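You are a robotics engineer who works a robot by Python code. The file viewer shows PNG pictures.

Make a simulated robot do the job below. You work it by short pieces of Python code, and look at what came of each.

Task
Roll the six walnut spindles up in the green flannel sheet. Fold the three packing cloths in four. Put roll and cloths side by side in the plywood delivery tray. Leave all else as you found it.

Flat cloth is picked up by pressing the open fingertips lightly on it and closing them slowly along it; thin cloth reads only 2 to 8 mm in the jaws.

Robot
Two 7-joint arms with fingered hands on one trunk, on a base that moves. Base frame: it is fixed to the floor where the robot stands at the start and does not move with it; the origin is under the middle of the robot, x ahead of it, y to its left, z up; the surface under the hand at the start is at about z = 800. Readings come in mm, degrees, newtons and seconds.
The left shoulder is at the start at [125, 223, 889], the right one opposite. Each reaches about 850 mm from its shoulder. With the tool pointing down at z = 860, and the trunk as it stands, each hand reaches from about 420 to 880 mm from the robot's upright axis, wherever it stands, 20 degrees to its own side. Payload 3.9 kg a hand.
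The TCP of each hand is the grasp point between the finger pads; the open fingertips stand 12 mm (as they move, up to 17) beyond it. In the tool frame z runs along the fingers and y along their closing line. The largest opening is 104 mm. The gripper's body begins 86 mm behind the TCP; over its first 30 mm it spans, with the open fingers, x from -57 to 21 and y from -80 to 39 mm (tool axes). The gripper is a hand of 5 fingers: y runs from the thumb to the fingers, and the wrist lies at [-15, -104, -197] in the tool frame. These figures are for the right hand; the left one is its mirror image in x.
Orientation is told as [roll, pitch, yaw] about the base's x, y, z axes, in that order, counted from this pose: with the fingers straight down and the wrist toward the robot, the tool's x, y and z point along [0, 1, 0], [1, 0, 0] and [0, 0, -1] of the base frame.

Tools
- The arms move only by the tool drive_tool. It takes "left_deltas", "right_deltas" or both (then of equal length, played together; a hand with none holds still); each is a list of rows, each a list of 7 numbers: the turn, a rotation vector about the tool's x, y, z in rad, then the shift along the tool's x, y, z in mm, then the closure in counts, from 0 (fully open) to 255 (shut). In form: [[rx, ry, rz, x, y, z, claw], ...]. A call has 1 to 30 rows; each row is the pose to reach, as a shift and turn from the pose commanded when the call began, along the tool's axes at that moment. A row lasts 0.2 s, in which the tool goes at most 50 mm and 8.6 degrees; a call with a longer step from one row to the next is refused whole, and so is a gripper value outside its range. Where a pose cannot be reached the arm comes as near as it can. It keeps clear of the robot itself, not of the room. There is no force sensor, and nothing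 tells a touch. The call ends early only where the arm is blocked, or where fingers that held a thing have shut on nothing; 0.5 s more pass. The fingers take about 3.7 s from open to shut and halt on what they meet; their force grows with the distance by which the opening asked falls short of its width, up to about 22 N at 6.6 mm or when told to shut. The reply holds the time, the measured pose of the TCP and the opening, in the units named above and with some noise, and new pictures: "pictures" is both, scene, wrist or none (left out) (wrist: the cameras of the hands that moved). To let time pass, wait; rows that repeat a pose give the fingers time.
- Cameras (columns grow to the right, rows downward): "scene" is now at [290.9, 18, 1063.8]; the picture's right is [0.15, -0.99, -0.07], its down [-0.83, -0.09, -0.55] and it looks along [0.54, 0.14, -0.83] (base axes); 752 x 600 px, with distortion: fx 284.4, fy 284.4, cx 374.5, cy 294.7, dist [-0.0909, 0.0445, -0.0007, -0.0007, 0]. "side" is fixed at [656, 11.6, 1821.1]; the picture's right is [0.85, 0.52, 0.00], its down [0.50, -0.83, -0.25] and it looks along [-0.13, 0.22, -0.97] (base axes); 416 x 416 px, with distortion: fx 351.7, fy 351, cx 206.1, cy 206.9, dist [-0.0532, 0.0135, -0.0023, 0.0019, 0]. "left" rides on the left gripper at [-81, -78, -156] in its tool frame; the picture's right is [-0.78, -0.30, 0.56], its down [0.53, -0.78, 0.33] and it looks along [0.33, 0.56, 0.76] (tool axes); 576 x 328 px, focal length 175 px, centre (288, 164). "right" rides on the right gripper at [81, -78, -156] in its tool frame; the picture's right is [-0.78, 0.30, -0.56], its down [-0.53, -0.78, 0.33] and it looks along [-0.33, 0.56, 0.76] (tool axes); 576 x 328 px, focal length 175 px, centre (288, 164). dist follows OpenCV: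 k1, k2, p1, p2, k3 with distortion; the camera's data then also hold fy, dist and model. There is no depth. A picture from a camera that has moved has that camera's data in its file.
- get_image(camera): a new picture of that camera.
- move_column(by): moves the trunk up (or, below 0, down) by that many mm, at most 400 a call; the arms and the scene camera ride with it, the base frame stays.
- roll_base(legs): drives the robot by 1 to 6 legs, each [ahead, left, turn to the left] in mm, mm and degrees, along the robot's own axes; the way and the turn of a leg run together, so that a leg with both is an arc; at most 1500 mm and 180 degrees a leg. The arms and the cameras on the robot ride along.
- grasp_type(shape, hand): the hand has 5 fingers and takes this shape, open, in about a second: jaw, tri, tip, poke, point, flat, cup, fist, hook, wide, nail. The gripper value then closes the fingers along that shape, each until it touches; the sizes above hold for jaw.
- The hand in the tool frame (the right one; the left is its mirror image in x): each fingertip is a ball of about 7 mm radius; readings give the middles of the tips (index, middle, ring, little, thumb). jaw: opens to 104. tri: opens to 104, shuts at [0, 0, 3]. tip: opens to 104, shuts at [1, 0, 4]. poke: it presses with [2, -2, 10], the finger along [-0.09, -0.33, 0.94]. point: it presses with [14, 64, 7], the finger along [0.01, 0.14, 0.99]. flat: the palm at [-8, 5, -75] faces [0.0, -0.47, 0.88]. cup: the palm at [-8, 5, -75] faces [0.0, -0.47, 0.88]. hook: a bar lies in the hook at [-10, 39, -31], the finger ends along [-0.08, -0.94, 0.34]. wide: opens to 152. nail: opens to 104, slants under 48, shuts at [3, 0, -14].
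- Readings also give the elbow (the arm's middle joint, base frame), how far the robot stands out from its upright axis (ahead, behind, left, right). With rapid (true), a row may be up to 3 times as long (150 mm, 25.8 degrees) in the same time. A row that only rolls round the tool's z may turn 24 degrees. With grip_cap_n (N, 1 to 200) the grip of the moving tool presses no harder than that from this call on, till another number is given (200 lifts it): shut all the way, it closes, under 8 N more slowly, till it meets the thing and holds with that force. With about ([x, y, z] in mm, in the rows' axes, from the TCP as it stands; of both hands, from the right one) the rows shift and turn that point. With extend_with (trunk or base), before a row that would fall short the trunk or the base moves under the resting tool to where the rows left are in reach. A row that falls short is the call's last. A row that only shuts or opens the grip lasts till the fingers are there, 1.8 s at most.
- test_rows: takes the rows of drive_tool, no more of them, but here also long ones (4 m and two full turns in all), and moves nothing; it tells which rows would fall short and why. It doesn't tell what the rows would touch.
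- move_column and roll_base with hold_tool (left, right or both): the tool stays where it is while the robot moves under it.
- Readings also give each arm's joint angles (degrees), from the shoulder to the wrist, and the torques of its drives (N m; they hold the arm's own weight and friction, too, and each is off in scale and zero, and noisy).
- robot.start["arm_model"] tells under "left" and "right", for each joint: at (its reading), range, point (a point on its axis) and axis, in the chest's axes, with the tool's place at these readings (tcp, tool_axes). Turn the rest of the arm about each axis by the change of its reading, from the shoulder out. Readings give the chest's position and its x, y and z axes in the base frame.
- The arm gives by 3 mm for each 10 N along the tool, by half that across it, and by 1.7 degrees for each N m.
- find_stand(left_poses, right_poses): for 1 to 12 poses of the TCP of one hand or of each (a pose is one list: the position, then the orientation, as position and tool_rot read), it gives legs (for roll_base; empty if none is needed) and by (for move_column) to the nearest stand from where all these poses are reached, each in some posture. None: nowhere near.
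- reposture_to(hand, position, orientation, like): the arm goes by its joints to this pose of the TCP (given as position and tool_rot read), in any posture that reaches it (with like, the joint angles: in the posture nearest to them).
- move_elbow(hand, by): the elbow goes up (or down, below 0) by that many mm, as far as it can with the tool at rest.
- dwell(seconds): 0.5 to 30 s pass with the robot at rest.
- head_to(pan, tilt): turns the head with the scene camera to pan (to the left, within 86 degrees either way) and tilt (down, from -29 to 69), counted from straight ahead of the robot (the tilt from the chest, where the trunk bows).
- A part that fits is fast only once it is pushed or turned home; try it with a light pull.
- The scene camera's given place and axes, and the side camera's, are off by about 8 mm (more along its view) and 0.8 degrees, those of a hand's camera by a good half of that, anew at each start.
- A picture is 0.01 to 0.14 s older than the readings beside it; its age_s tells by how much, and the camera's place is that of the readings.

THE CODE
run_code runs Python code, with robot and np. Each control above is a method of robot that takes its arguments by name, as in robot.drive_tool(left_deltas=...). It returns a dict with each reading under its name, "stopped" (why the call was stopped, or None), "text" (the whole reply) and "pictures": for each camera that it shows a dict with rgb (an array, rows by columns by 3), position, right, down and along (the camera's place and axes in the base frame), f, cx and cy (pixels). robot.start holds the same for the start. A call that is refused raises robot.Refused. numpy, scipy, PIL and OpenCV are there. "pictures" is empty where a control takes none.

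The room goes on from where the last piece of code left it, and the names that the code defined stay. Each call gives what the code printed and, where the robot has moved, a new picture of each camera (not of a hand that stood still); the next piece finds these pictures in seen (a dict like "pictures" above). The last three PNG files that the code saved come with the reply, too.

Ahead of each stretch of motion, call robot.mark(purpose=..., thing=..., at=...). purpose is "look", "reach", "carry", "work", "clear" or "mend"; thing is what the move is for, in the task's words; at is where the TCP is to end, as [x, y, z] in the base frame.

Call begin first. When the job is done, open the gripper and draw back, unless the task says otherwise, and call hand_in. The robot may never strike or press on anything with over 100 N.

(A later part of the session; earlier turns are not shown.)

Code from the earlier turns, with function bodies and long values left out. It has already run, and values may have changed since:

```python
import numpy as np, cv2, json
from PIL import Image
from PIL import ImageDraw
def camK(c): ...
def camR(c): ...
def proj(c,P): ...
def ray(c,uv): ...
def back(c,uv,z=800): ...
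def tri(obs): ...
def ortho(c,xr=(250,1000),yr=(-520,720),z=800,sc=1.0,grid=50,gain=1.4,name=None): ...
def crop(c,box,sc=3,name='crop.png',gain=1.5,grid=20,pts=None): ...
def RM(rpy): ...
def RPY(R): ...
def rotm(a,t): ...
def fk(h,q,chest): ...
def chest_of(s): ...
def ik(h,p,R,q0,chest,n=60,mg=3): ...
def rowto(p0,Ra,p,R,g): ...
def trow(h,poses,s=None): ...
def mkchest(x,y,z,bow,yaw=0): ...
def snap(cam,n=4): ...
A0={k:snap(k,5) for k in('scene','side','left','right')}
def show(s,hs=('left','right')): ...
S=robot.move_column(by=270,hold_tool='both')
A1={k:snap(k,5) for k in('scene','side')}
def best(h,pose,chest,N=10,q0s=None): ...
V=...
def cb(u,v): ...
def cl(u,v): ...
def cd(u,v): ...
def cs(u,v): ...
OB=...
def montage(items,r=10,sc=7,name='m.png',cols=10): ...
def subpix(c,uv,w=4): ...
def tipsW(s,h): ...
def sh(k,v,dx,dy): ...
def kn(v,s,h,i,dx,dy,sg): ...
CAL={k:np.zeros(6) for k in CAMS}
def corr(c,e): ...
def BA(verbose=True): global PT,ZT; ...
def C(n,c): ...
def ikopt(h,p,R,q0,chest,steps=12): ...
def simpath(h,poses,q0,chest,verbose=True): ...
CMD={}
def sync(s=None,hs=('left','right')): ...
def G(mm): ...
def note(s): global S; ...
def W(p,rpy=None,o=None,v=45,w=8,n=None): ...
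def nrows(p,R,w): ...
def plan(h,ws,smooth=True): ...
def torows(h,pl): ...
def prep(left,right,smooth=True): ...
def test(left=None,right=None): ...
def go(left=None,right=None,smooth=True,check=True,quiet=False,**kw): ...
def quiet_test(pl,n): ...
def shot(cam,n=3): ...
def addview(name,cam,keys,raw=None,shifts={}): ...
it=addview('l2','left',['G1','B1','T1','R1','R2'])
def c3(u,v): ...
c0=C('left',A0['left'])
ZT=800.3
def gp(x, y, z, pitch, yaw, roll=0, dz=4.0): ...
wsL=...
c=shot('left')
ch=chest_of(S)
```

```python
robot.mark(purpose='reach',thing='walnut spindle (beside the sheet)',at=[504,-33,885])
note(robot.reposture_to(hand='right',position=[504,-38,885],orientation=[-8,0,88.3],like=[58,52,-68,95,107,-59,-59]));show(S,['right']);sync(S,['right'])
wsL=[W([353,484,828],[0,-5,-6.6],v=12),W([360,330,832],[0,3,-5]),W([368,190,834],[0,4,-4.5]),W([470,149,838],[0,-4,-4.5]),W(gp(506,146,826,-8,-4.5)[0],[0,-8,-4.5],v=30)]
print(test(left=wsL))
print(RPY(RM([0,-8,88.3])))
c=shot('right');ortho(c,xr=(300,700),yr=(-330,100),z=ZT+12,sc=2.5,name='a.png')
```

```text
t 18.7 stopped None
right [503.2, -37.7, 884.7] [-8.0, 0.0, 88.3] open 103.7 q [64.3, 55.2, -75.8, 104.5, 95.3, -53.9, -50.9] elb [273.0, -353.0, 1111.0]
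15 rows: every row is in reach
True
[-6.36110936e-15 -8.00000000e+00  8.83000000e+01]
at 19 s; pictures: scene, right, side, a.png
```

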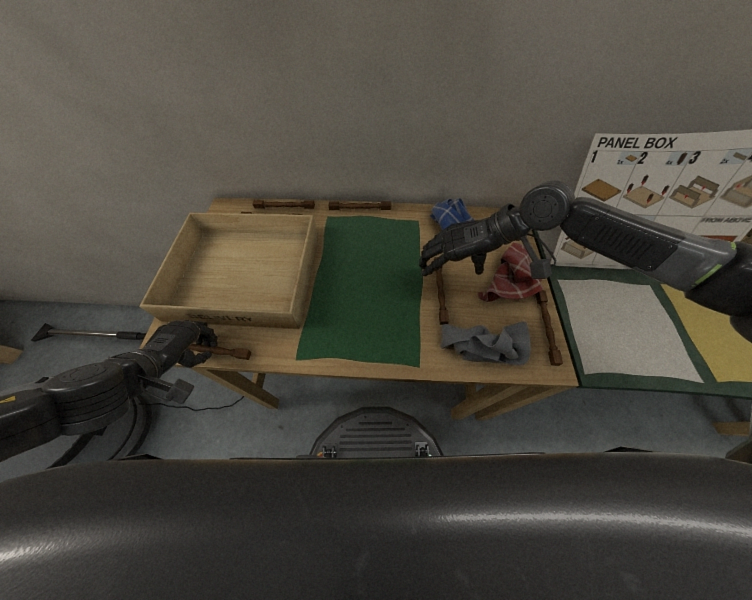

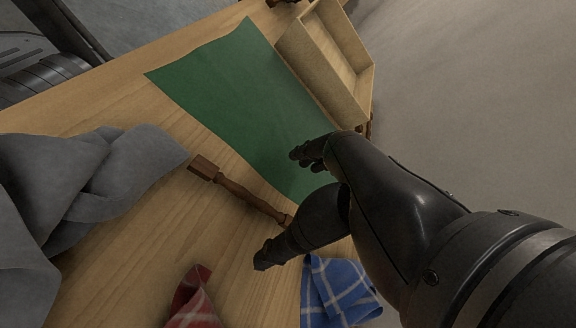

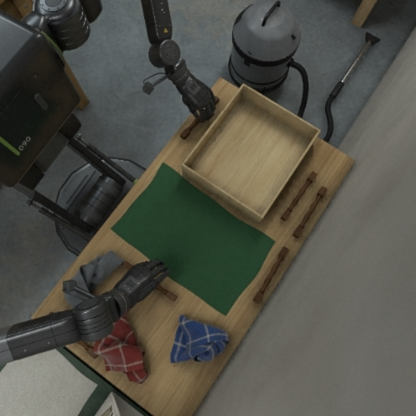

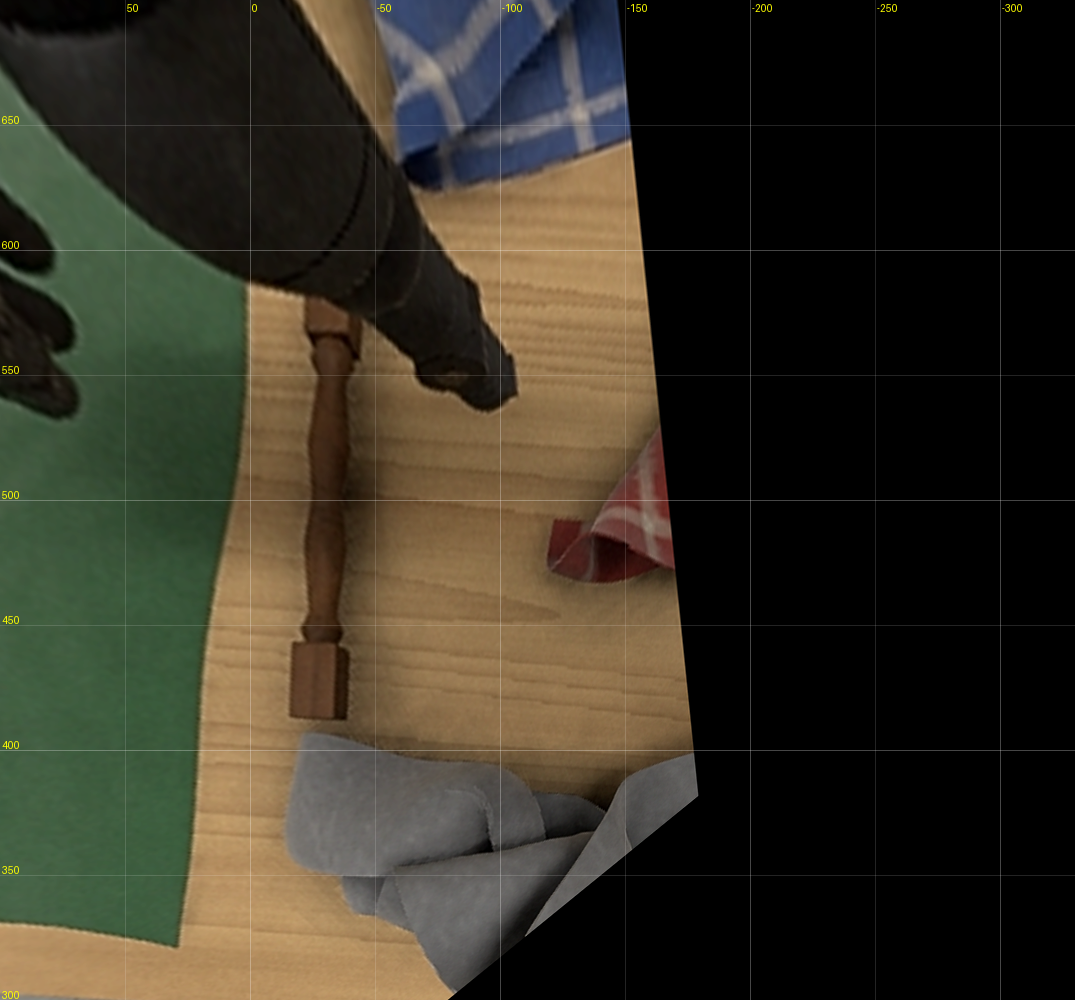

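```python
KEEP={'r_gray':c}
addview('r2','right',['G1','G2'],raw=snap('right'));BA(False);print(ZT,CAL['right'].round(2))
robot.mark(purpose='carry',thing='walnut spindle onto the flannel sheet',at=[506,146,816])
wsR=[W(*gp(504,-31,845,-8,87.9),o=34,n=10),W(*gp(504,-30.5,811,-8,87.9),o=32,n=5)]
go(left=wsL,right=wsR)
c=shot('left');crop(c,(200,40,500,280),4,'a.png',gain=1.8,pts=[CMD['left'][0]+CMD['left'][1]@np.array([x,1.5,5]) for x in(-89.5,-60,0)])
ortho(shot('scene'),xr=(300,700),yr=(-100,330),z=822,sc=2.5,name='b.png')
```

```text
800.1755040465063 [ 3.73  0.35  2.69  0.2  -0.06 -0.01]
STOPPED stopped in row 15 (left hand): the held thing left the tool; the commanded pose is now the measured one
t: 23.4
left_position: [505.1, 146.0, 830.1]
left_tool_rot: [-0.1, -8.0, -4.6]
left_opening: 0.0
left_shape: jaw
left_fingertips: [[-5.7, 5.4, 4.6], [11.4, 3.1, 3.5], [27.5, 3.0, -0.4], [42.2, 6.8, -11.8], [0.5, -4.2, 3.3]]
left_joint angles: [73.7, 23.2, -107.2, 112.2, 18.9, -79.4, 101.1]
left_joint torques: [15.2, -0.51, 6.3, 1.31, -0.89, -0.06, 0.02]
left_elbow: [381.0, 463.0, 1099.0]
right_position: [505.2, -31.9, 815.8]
right_tool_rot: [0.0, -8.1, 87.8]
right_opening: 32.8
right_shape: jaw
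right_fingertips: [[6.4, 22.3, 4.3], [-11.5, 25.3, 3.5], [-26.8, 24.6, 0.3], [-42.9, 26.2, -11.9], [0.4, -24.1, 2.9]]
right_joint angles: [54.8, 50.0, -73.5, 89.9, 108.8, -52.7, -67.4]
right_joint torques: [18.02, 3.71, 6.01, 2.86, 0.54, 0.62, -0.12]
right_elbow: [274.0, -334.0, 1069.0]
left joints allow a turn about the tool's z of: [80.0, -90.0]
right joints allow a turn about the tool's z of: [30.0, -130.0]
trunk travel left (down, up): [-313.0, 78.0]
robot x, y, heading: [73.7, 125.0, -0.0]
stands out: [500.0, 360.0, 400.0, 540.0]
chest position: [50.4, 126.4, 1198.9]
chest axes: [[0.9997, 0.0016, -0.0247], [-0.0016, 1.0, 0.001], [0.0247, -0.0009, 0.9997]]
head pan, tilt: [0.0, 58.0]
stopped in row 15 (left hand): the held thing left the tool; the commanded pose is now the measured one
at 23 s; pictures: scene, right, left, side, a.png, b.png
```

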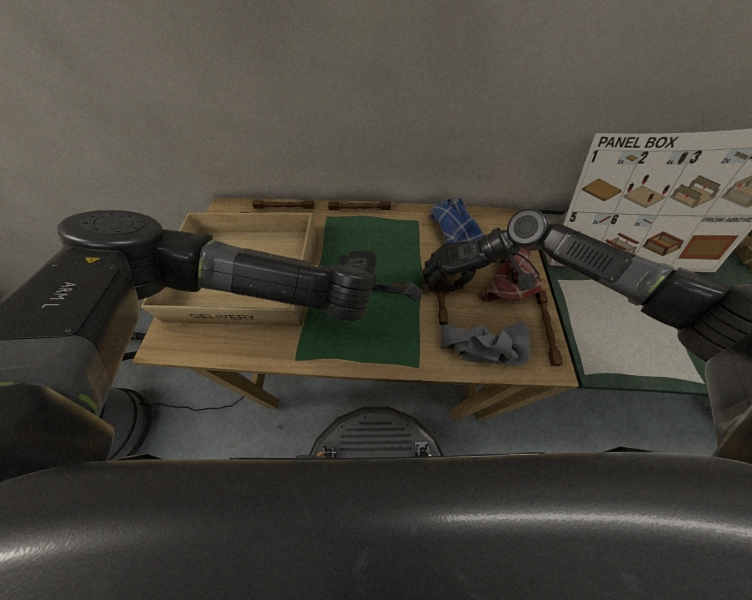

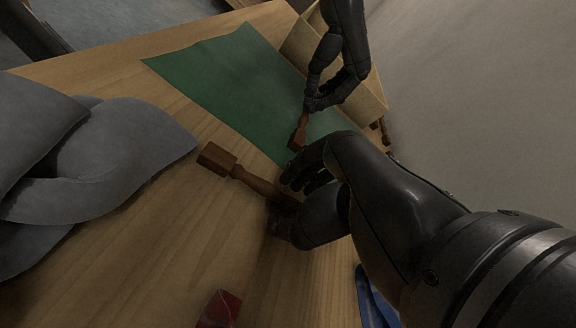

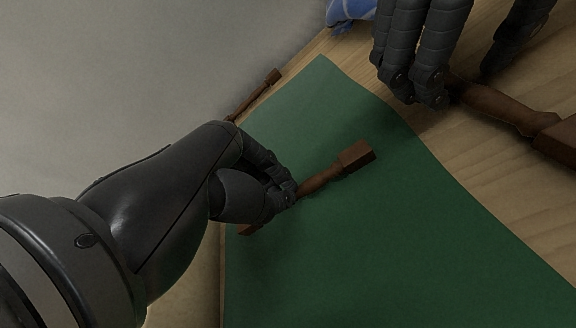

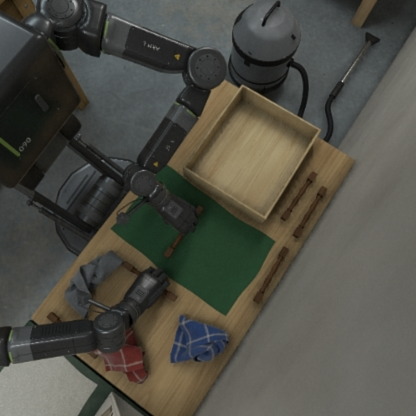

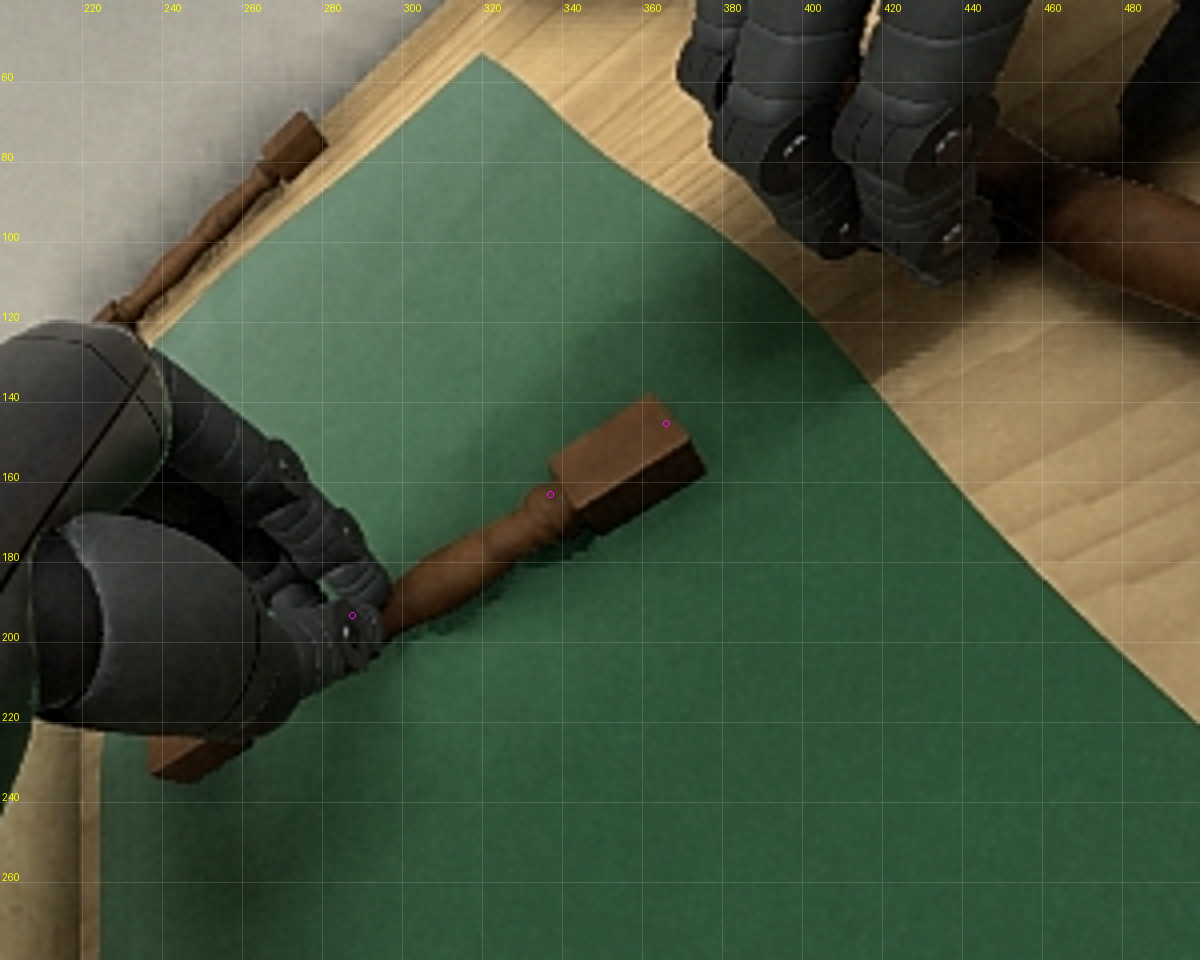

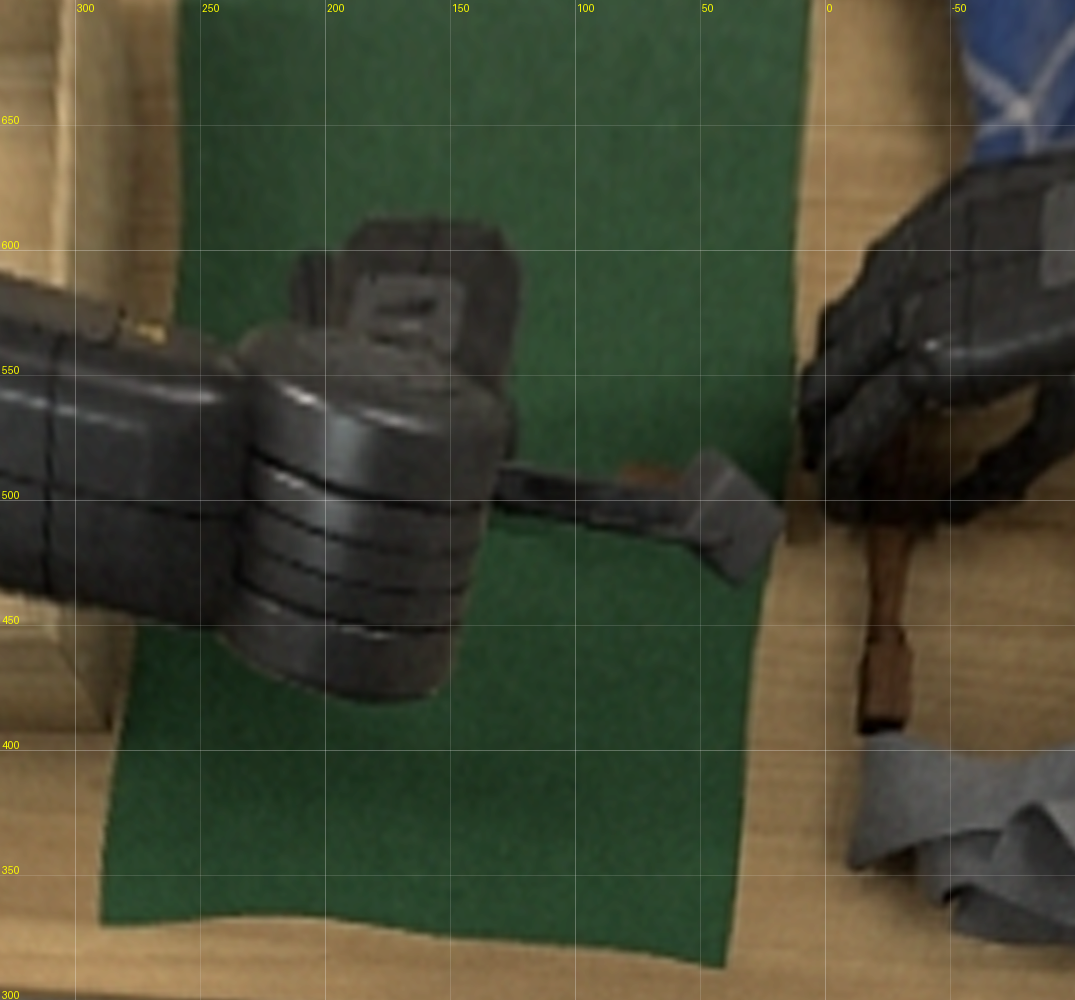

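```python
def cc(box,sc): return lambda u,v:(box[0]+u/sc-.5,box[1]+v/sc-.5)
f=cc((200,40),4)
print(back(c,[f(549,468),f(650,394),f(692,440),f(579,513)],818.2).round(1),back(c,[f(707,471),f(602,536),f(191,783),f(152,772)],801.8).round(1))
def planeview(c,o,ax,ay,ur,vr,sc=4,name='a.png',gain=2.5,grid=20):
    U,Vv=np.meshgrid(np.arange(ur[0],ur[1],1/sc),np.arange(vr[0],vr[1],1/sc))
    uv=proj(c,o+U[...,None]*ax+Vv[...,None]*ay).astype(np.float32)
    im=cv2.remap(c['rgb'],uv[...,0],uv[...,1],cv2.INTER_CUBIC)
    I=Image.fromarray(np.clip(im*float(gain),0,255).astype(np.uint8));d=ImageDraw.Draw(I,'RGBA')
    for x in range(int(np.ceil(ur[0]/grid))*grid,int(ur[1]),grid):
        r=(x-ur[0])*sc;d.line([(r,0),(r,I.height)],fill=(255,255,255,50));d.text((r+2,2),str(x),fill=(255,255,0,255))
    for y in range(int(np.ceil(vr[0]/grid))*grid,int(vr[1]),grid):
        r=(y-vr[0])*sc;d.line([(0,r),(I.width,r)],fill=(255,255,255,50));d.text((2,r-11),str(y),fill=(255,255,0,255))
    if name:I.save(name)
    return I
cr=shot('right',5);p,R,_=CMD['left']
planeview(cr,p,R[:,1],R[:,2],(-100,100),(-170,50),4,'a.png')
p,R,_=CMD['right']
planeview(shot('scene',5),p,-R[:,1],R[:,2],(-80,160),(-220,50),3,'b.png')
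```

```text
[[514.5  83.2 818.2]
 [514.9  53.7 818.2]
 [497.5  54.1 818.2]
 [498.5  83.6 818.2]] [[498.4  54.1 801.8]
 [499.5  83.1 801.8]
 [507.6 232.5 801.8]
 [520.  249.5 801.8]]
at 23 s; pictures: a.png, b.png
```

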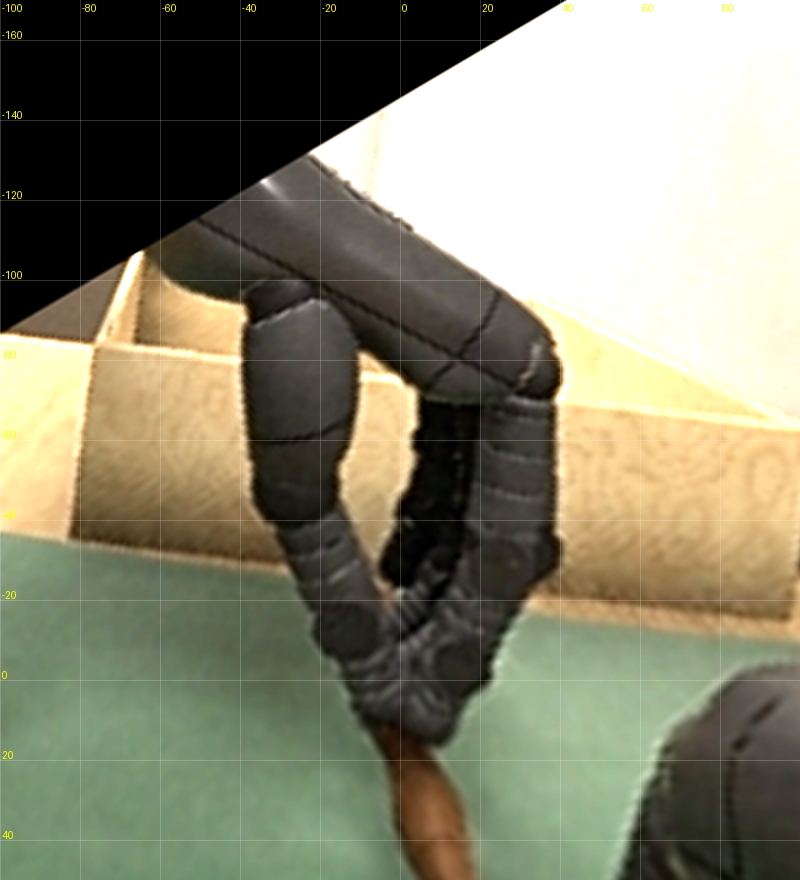

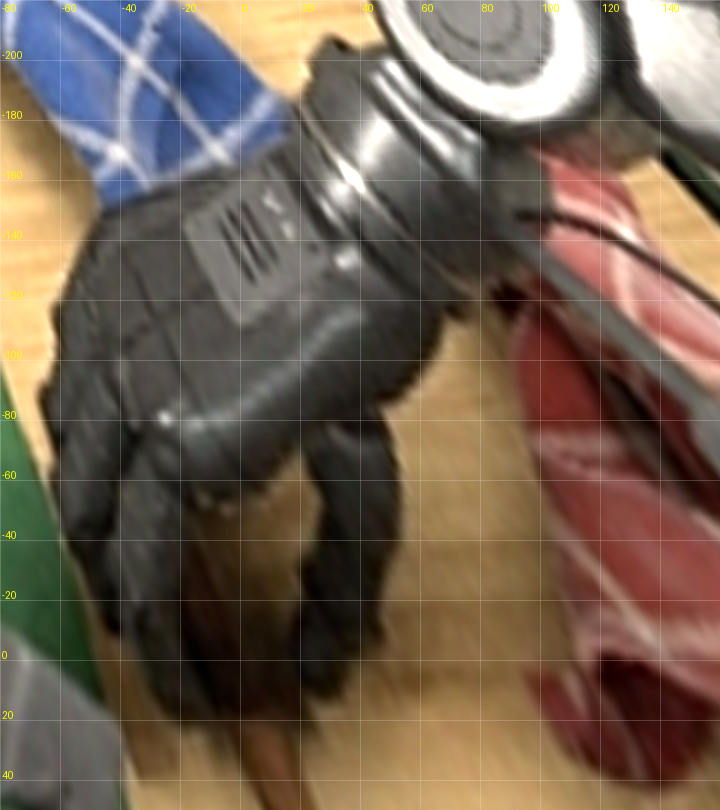

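```python
sync()
robot.mark(purpose='reach',thing='walnut spindles (beside the sheet; behind the tray)',at=[504,-30.5,810])
wsL=[W([530,175,900],[0,-6,-4.5],o=12,v=40),W([700,385,915],[0,-3,-4.8],o=28),W([748,414.5,895],[0,0,-4.8],o=28,v=30)]
wsR=[W([504,-30.5,810],[0,0,87.9],o=30,n=3),W(None,o=12,n=4)]
go(left=wsL,right=wsR,grip_cap_n=8)
go(right=[W(None,o=0,n=1)],grip_cap_n=8)
print(S['right_fingertips'])
cl_=shot('left');ortho(cl_,xr=(660,880),yr=(40,560),z=ZT+16.5,sc=2.8,name='a.png',grid=20)
ortho(C('side',A1['side']),xr=(660,880),yr=(40,560),z=ZT+16.5,sc=2.8,name='b.png',grid=20)
crop(shot('right'),(180,100,400,280),5,'c.png',gain=2.5)
```

```text
left t 26.9 [747.9, 415.2, 895.4] err [-0.1  0.7  0.4] [0.2, -0.1, -4.8] open 28.6 q [85, 36, -100, 58, 77, -41, 26] tq [19.3, 0.13, 6.31, -1.2, -0.17, 0.82, 0.0]
right t 26.9 [505.0, -30.0, 811.8] err [1.  0.5 1.8] [-0.2, 0.0, 87.7] open 16.4 q [59, 48, -78, 92, 99, -54, -57] tq [17.17, 3.04, 4.84, 1.64, 0.02, 0.2, -0.18]
right t 27.2 [505.0, -30.0, 811.8] err [1.  0.5 1.8] [-0.2, 0.0, 87.7] open 16.4 q [59, 48, -78, 92, 99, -54, -57] tq [17.27, 3.05, 4.51, 1.92, 0.05, 0.25, -0.15]
[[5.7, 16.7, 4.4], [-10.8, 15.6, 3.8], [-27.1, 15.7, 0.0], [-43.0, 13.1, -11.7], [1.3, -11.4, 1.7]]
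at 27 s; pictures: scene, right, left, side, a.png, b.png, c.png
```

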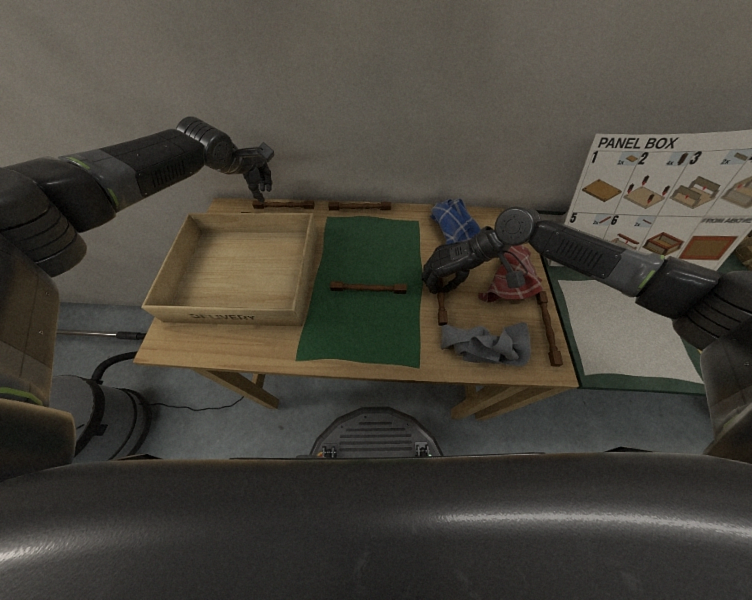

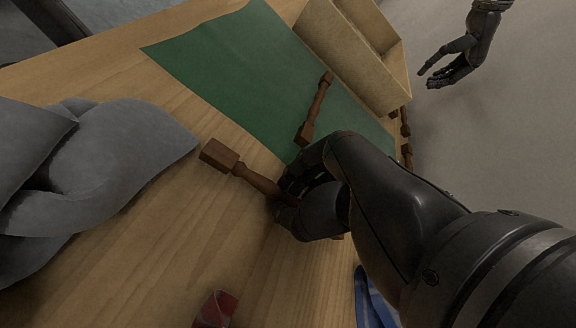

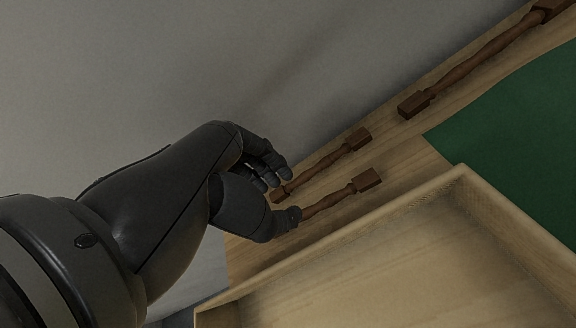

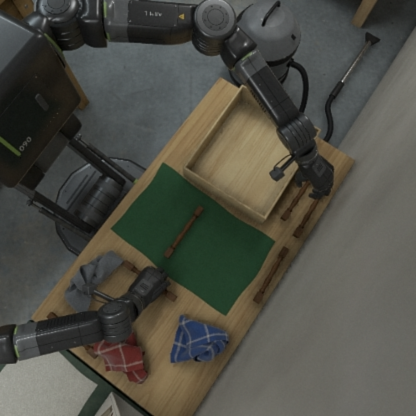

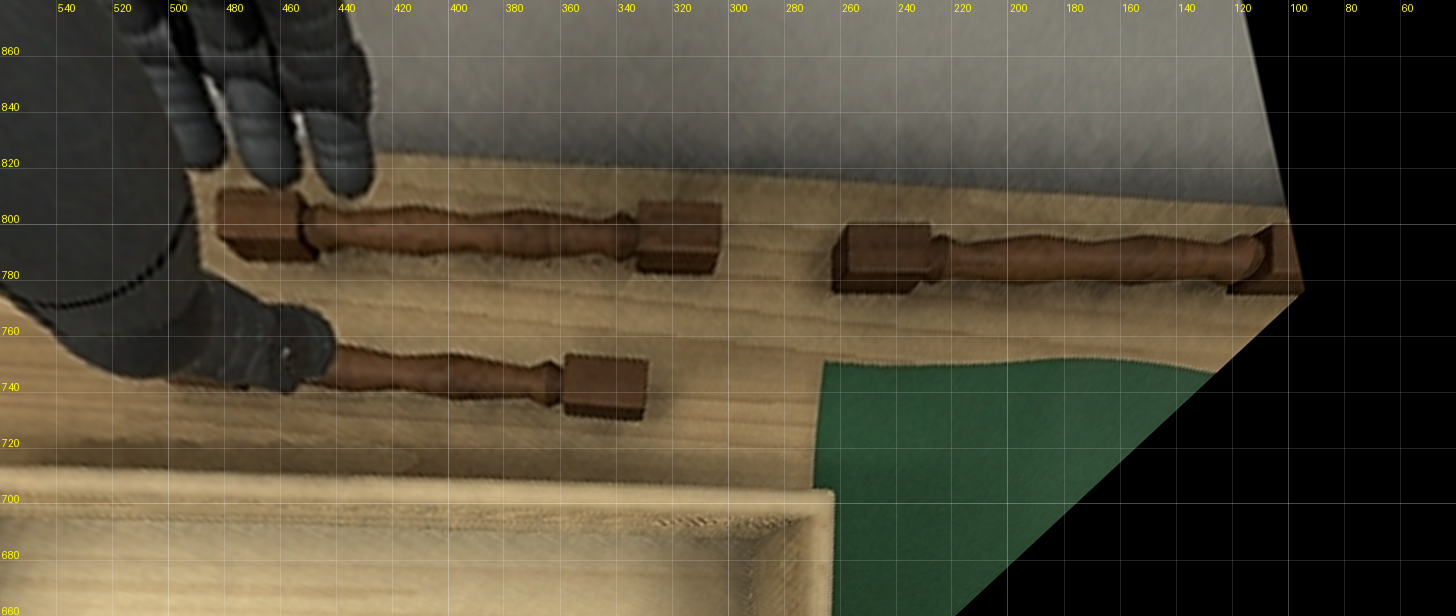

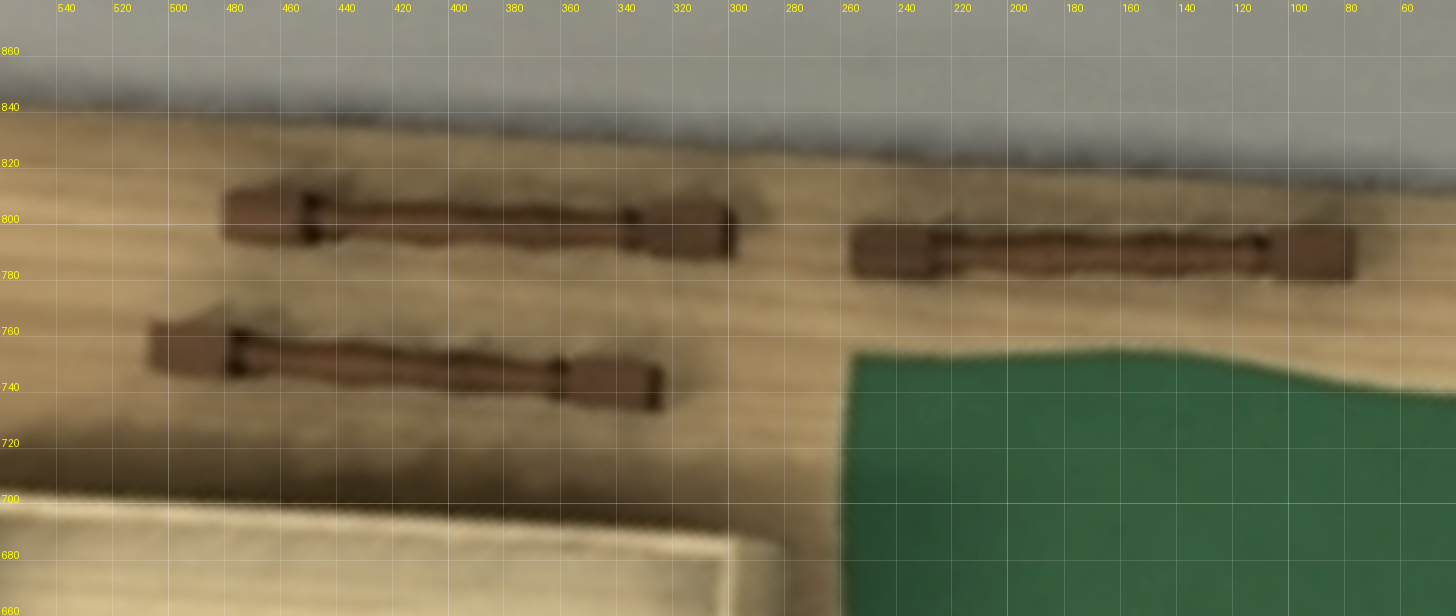

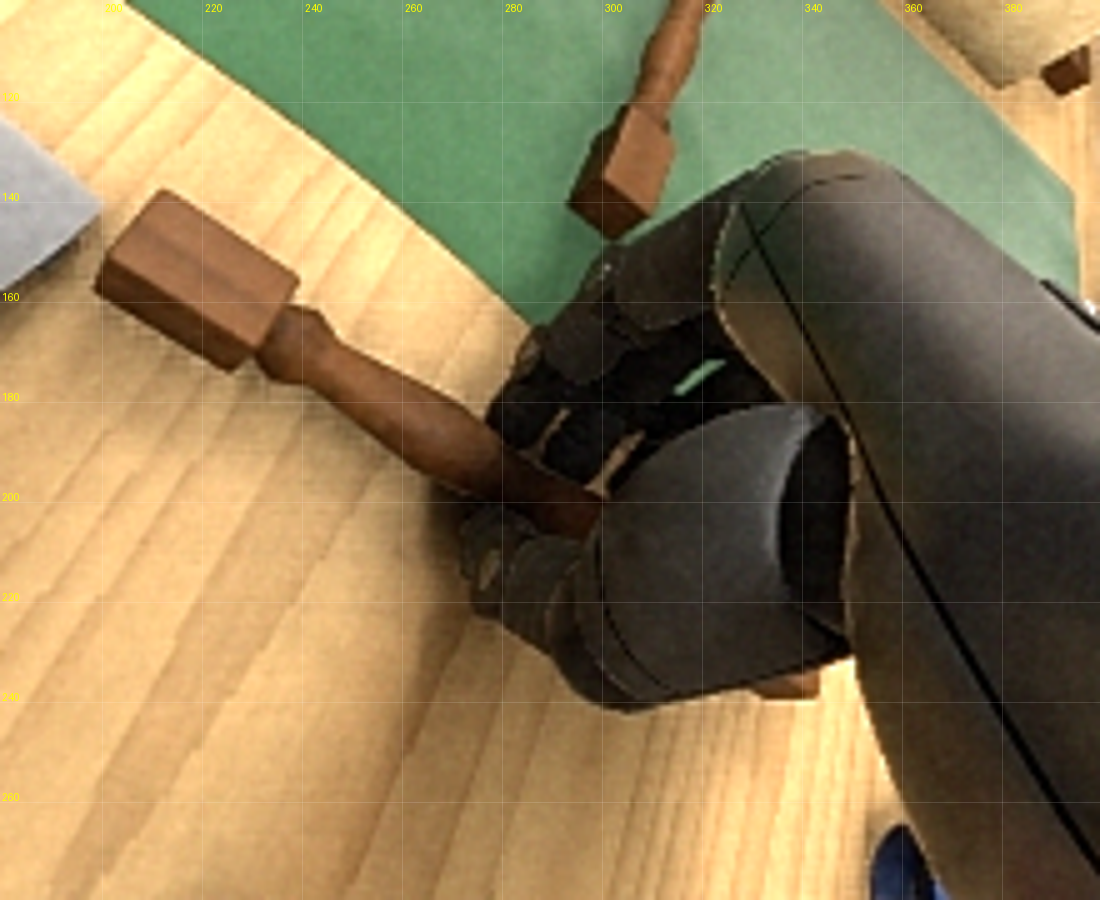

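```python
cs_=shot('scene',4);cd_=shot('side',4)
montage([(k,cs_,proj(cs_,PT[k])) for k in('R1','R2','R3','R4','B1','G1','G2','G3','G4')]+[(k,cd_,proj(cd_,PT[k])) for k in('R1','R2','R3','R4','B1','G1','G2','G3','G4')],name='a.png',cols=9)
ortho(cd_,xr=(380,740),yr=(240,680),z=874,sc=2.5,name='b.png')
ortho(C('side',A1['side']),xr=(380,740),yr=(240,680),z=874,sc=2.5,name='c.png')
```

```text
at 27 s; pictures: a.png, b.png, c.png
```

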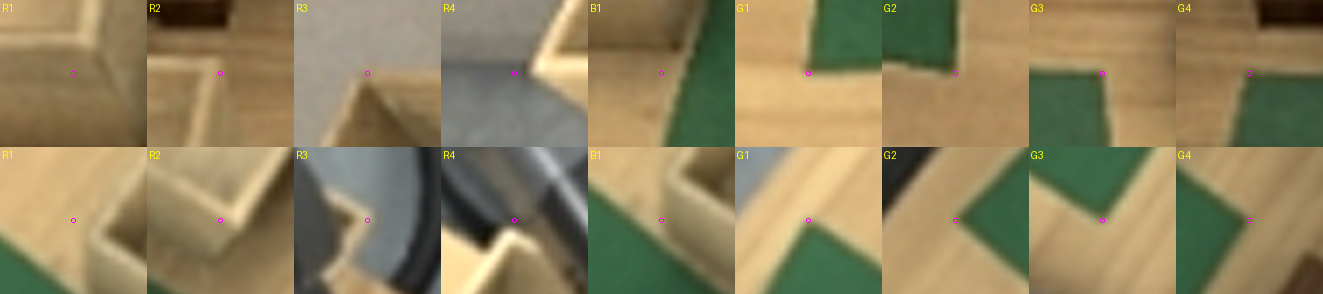

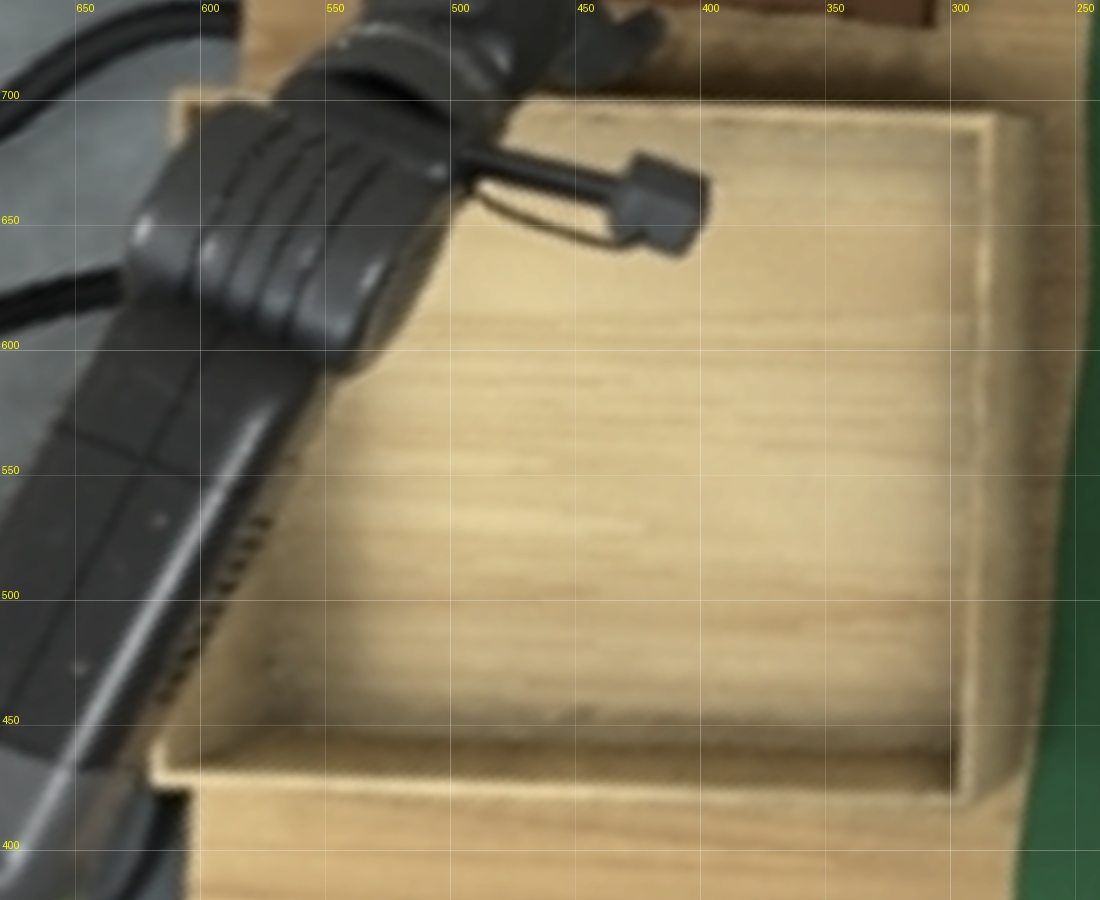

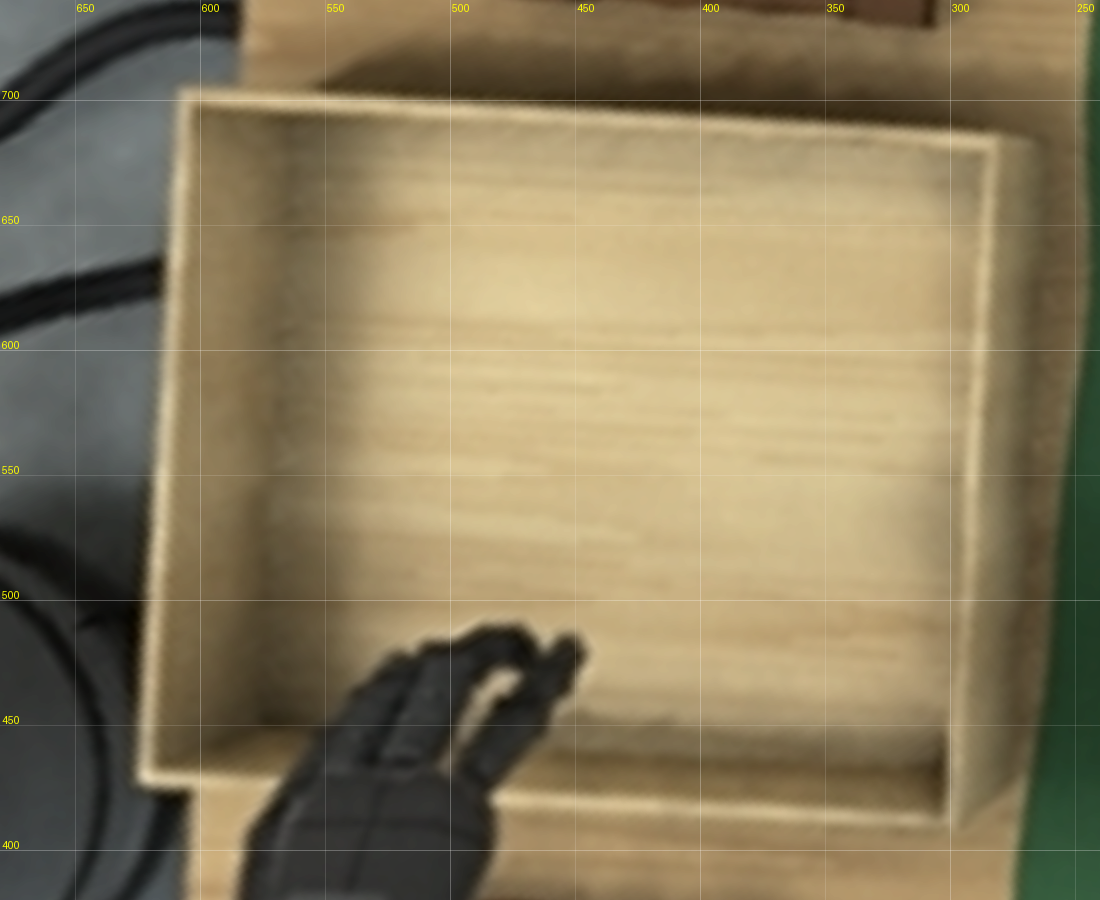

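```python
TRAY=np.array([[418,291],[694,282],[704,612],[425,619]],float);TRAYZ=874.5
def spheres(h,p,R,g):
    o=103.7*(1-g/255);L=[]
    for x,dz in((6,0),(-11,0),(-28,-4),(-44,-16)):
        L+=[(x,o/2+7.5,4+dz,7.5),(x,o*.43+14,-5+dz,9),(x,22+o*.38,-18+dz*.7,9.5),(x,30+o*.33,-32+dz*.5,10),(x,30+o*.16,-54,10),(x,29,-76,12)]
    L+=[(0,-o/2-7.5,3,7.5),(0,-13-.43*o,-12,9),(0,-19-.34*o,-28,11),(0,-25-.25*o,-45,13),(0,-25-.15*o,-65,14),(0,-25-.05*o,-85,14)]
    for x in(8,-17,-42):L+=[(x,5,-92,17),(x,-20,-108,18),(x,-45,-115,20)]
    L+=[(-15,-71,-153,42),(-15,-104,-197,55),(90,-88,-172,30),(45,-80,-160,12)]
    L=np.array(L,float)
    if h=='left':L[:,0]*=-1
    return p+L[:,:3]@R.T,L[:,3]
def segd(P,a,b):
    t=np.clip(((P-a)@(b-a))/((b-a)@(b-a)),0,1);return np.linalg.norm(P-(a+t[:,None]*(b-a)),axis=1)
def clear(h,pl,spindle=False):
    m=dict(tray=(999,0),wall=(999,0),table=(999,0));prev=CMD[h]
    for i,(p,R,g) in enumerate(pl):
        for t in(.5,1):
            P,r=spheres(h,prev[0]+(p-prev[0])*t,R,g)
            if spindle:
                P=np.r_[P,[prev[0]+(p-prev[0])*t+R@np.array([x,2,4]) for x in range(-80,81,20)]];r=np.r_[r,[12]*9]
            d=np.min([segd(P[:,:2],TRAY[k],TRAY[(k+1)%4]) for k in range(4)],0)
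            ins=np.array([cv2.pointPolygonTest(TRAY.astype(np.float32),(float(a),float(b)),False)>0 for a,b in P[:,:2]])
            d=np.where(ins,np.maximum(d-7,0),d)
            dt=(np.hypot(d,np.maximum(P[:,2]-TRAYZ,0))-r).min();dw=(835.5+.056*(P[:,1]-392)-P[:,0]-r).min();dz=(P[:,2]-r-ZT).min()
            for k,v in(('tray',dt),('wall',dw),('table',dz)):
                if v<m[k][0]:m[k]=(round(float(v),1),i+1)
        prev=(p,R,g)
    return m
def chk(left=None,right=None,sp=()):
    pl,n=prep(left,right)
    for h in pl:print(h,clear(h,pl[h],h in sp))
    full={h:pl.get(h,[CMD[h]]*n) for h in('left','right')};md=(999,0)
    for i in range(n):
        a,ra=spheres('left',*full['left'][i]);b,rb=spheres('right',*full['right'][i])
        d=(np.linalg.norm(a[:,None]-b[None],axis=2)-ra[:,None]-rb[None]).min()
        if d<md[0]:md=(round(float(d)),i+1)
    print('hands',md);return test(left,right)
def at(x,y,z,pitch,yaw,off=(0,2.5,3.3),roll=0):
    R=RM([roll,pitch,yaw]);return np.array([x,y,z])-R@np.array(off,float),[roll,pitch,yaw]
sync(S,['left'])
wsR=[W([505,-29,826],v=8),W([503,5,855],[0,-3,70],v=30),W(*at(488,135,852,-13,0)),W(*at(491,144.3,835,-15,-3.1),v=15),W(*at(491,144.3,820.2,-15,-3.1),v=8)]
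wsL=[W(*at(750.5,417.7,835,-2,-4.4,(0,0,3.7)),o=28,v=20),W(*at(750.5,417.7,806.3,-2,-4.4,(0,0,3.7)),o=28,v=10),W(None,o=12,n=5),W(None,o=0,n=1)]
if chk(wsL,wsR,['right']):
    robot.mark(purpose='carry',thing='walnut spindle onto the flannel sheet',at=list(wsR[-1]['p']))
    go(wsL,wsR,grip_cap_n=8)
    print(S['left_fingertips'],S['right_fingertips'])
    cr=shot('right');crop(cr,(150,80,400,280),5,'a.png',gain=2.5,pts=[CMD['right'][0]+CMD['right'][1]@np.array([x,2.5,3.3]) for x in(89.5,60,0)])
```

```text
left {'tray': (5.7, 4), 'wall': (37.6, 1), 'table': (-1.4, 19)}
right {'tray': (52.3, 19), 'wall': (214.9, 3), 'table': (-3.5, 1)}
hands (206, 17)
19 rows: every row is in reach
left t 31.5 [750.0, 417.8, 811.5] err [-0.4  0.1  1.5] [-0.3, -2.1, -4.3] open 18.5 q [76, 32, -101, 49, 76, -30, 25] tq [17.14, 1.32, 4.28, -1.53, -0.31, 0.55, -0.02]
right t 31.5 [487.8, 145.8, 822.8] err [0.1 1.3 0.1] [0.0, -15.2, -3.0] open 15.8 q [38, 14, -77, 109, -13, -94, 78] tq [14.31, -1.1, 3.36, 5.34, -0.84, 0.17, -0.05]
[[-6.3, 15.9, 4.5], [10.9, 15.6, 2.5], [27.8, 14.7, 0.2], [43.0, 13.0, -11.5], [-0.7, -12.5, 1.7]] [[5.3, 15.1, 2.5], [-10.6, 14.5, 3.8], [-28.2, 15.5, -0.1], [-42.6, 11.5, -12.3], [1.3, -11.4, 1.7]]
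at 31 s; pictures: scene, right, left, side, a.png
```

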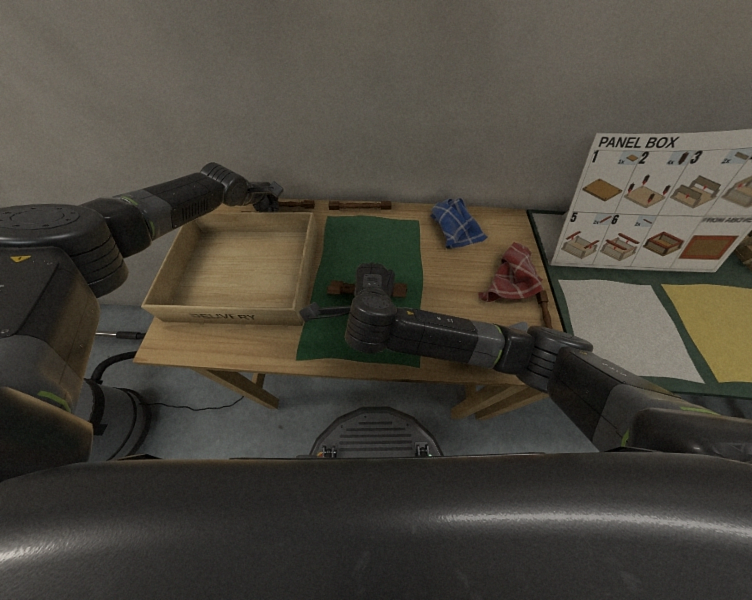

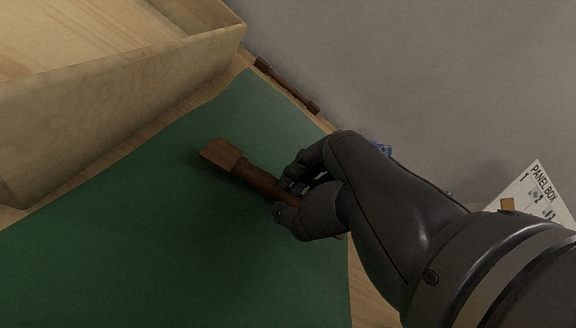

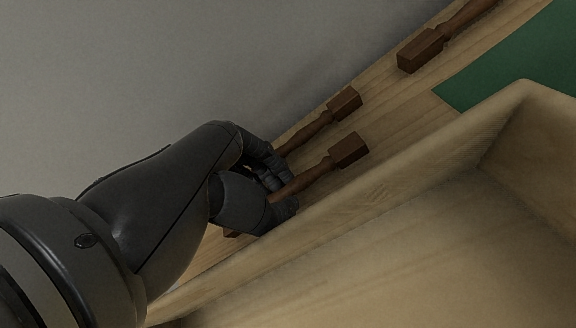

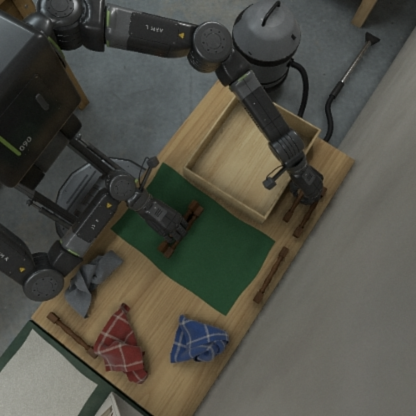

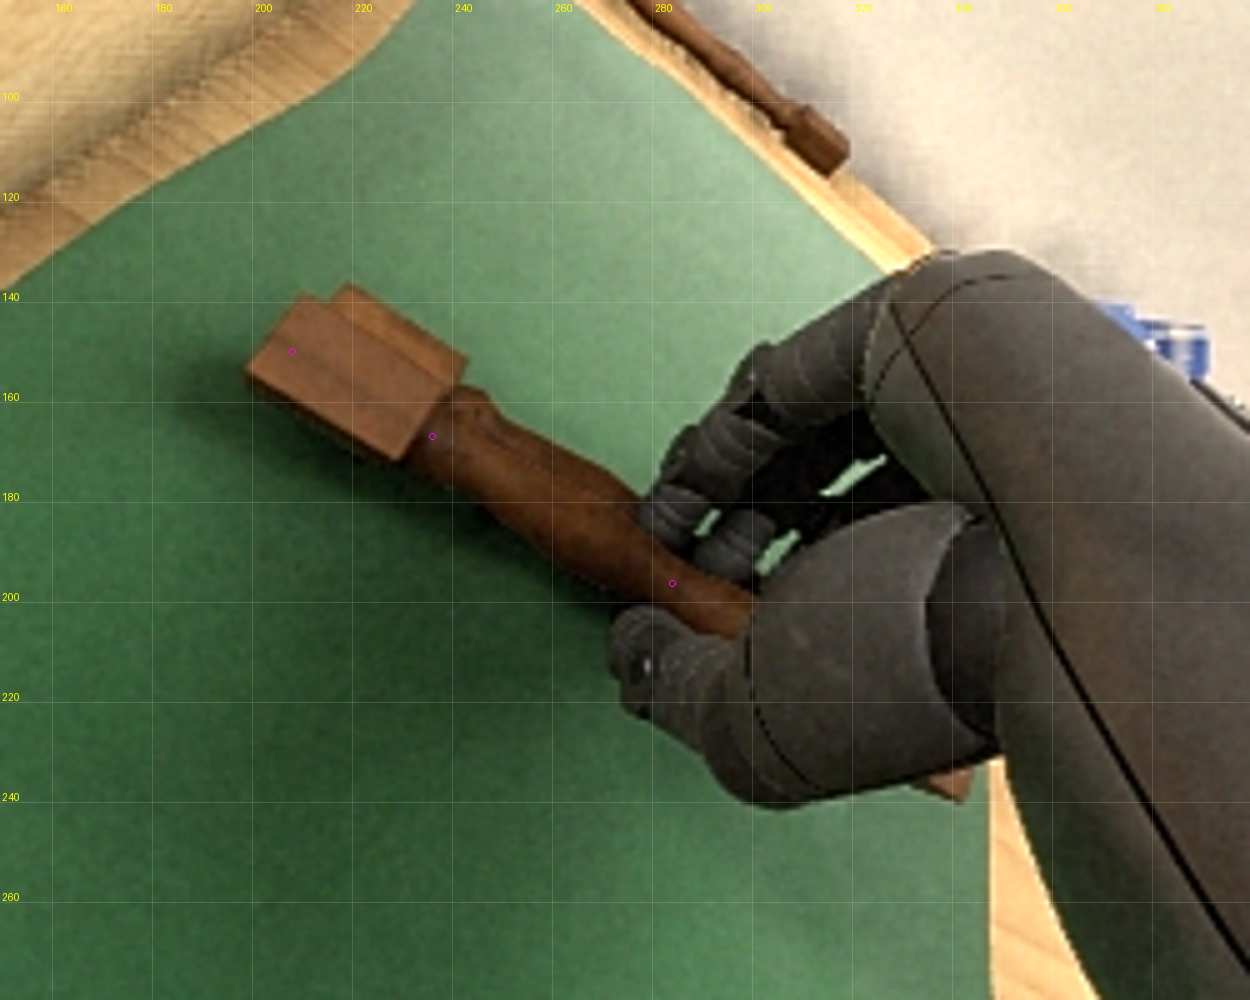

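```python
go(right=[W(*at(490,144.3,823,-3,-3.1),n=2),W(None,o=23,n=2)],quiet=True)
robot.mark(purpose='reach',thing='walnut spindle (right table edge)',at=[405,-263,810])
wsR=[W([486,120,865],[0,-3,0],v=25),W([440,-120,905],[0,-3,60],o=30),W([405,-264,875],[0,-2,84.4],o=30,v=35)]
if chk(None,wsR): go(right=wsR)
cs_=shot('scene');ortho(cs_,xr=(420,600),yr=(20,280),z=818,sc=4,name='a.png',grid=20)
cr=shot('right');KEEP['r_red']=cr;ortho(cr,xr=(280,560),yr=(-340,-120),z=ZT+12,sc=3.5,name='b.png',grid=20)
```

```text
right {'tray': (114.1, 1), 'wall': (282.3, 4), 'table': (24.2, 1)}
hands (205, 1)
15 rows: every row is in reach
right t 38.1 [403.9, -263.1, 876.1] err [-1.1  0.9  1.1] [-0.1, -2.1, 84.5] open 29.3 q [36, 85, -55, 98, 125, -64, -88] tq [9.86, 9.12, 5.71, 0.88, 0.56, 0.13, -0.02]
at 38 s; pictures: scene, right, side, a.png, b.png
```

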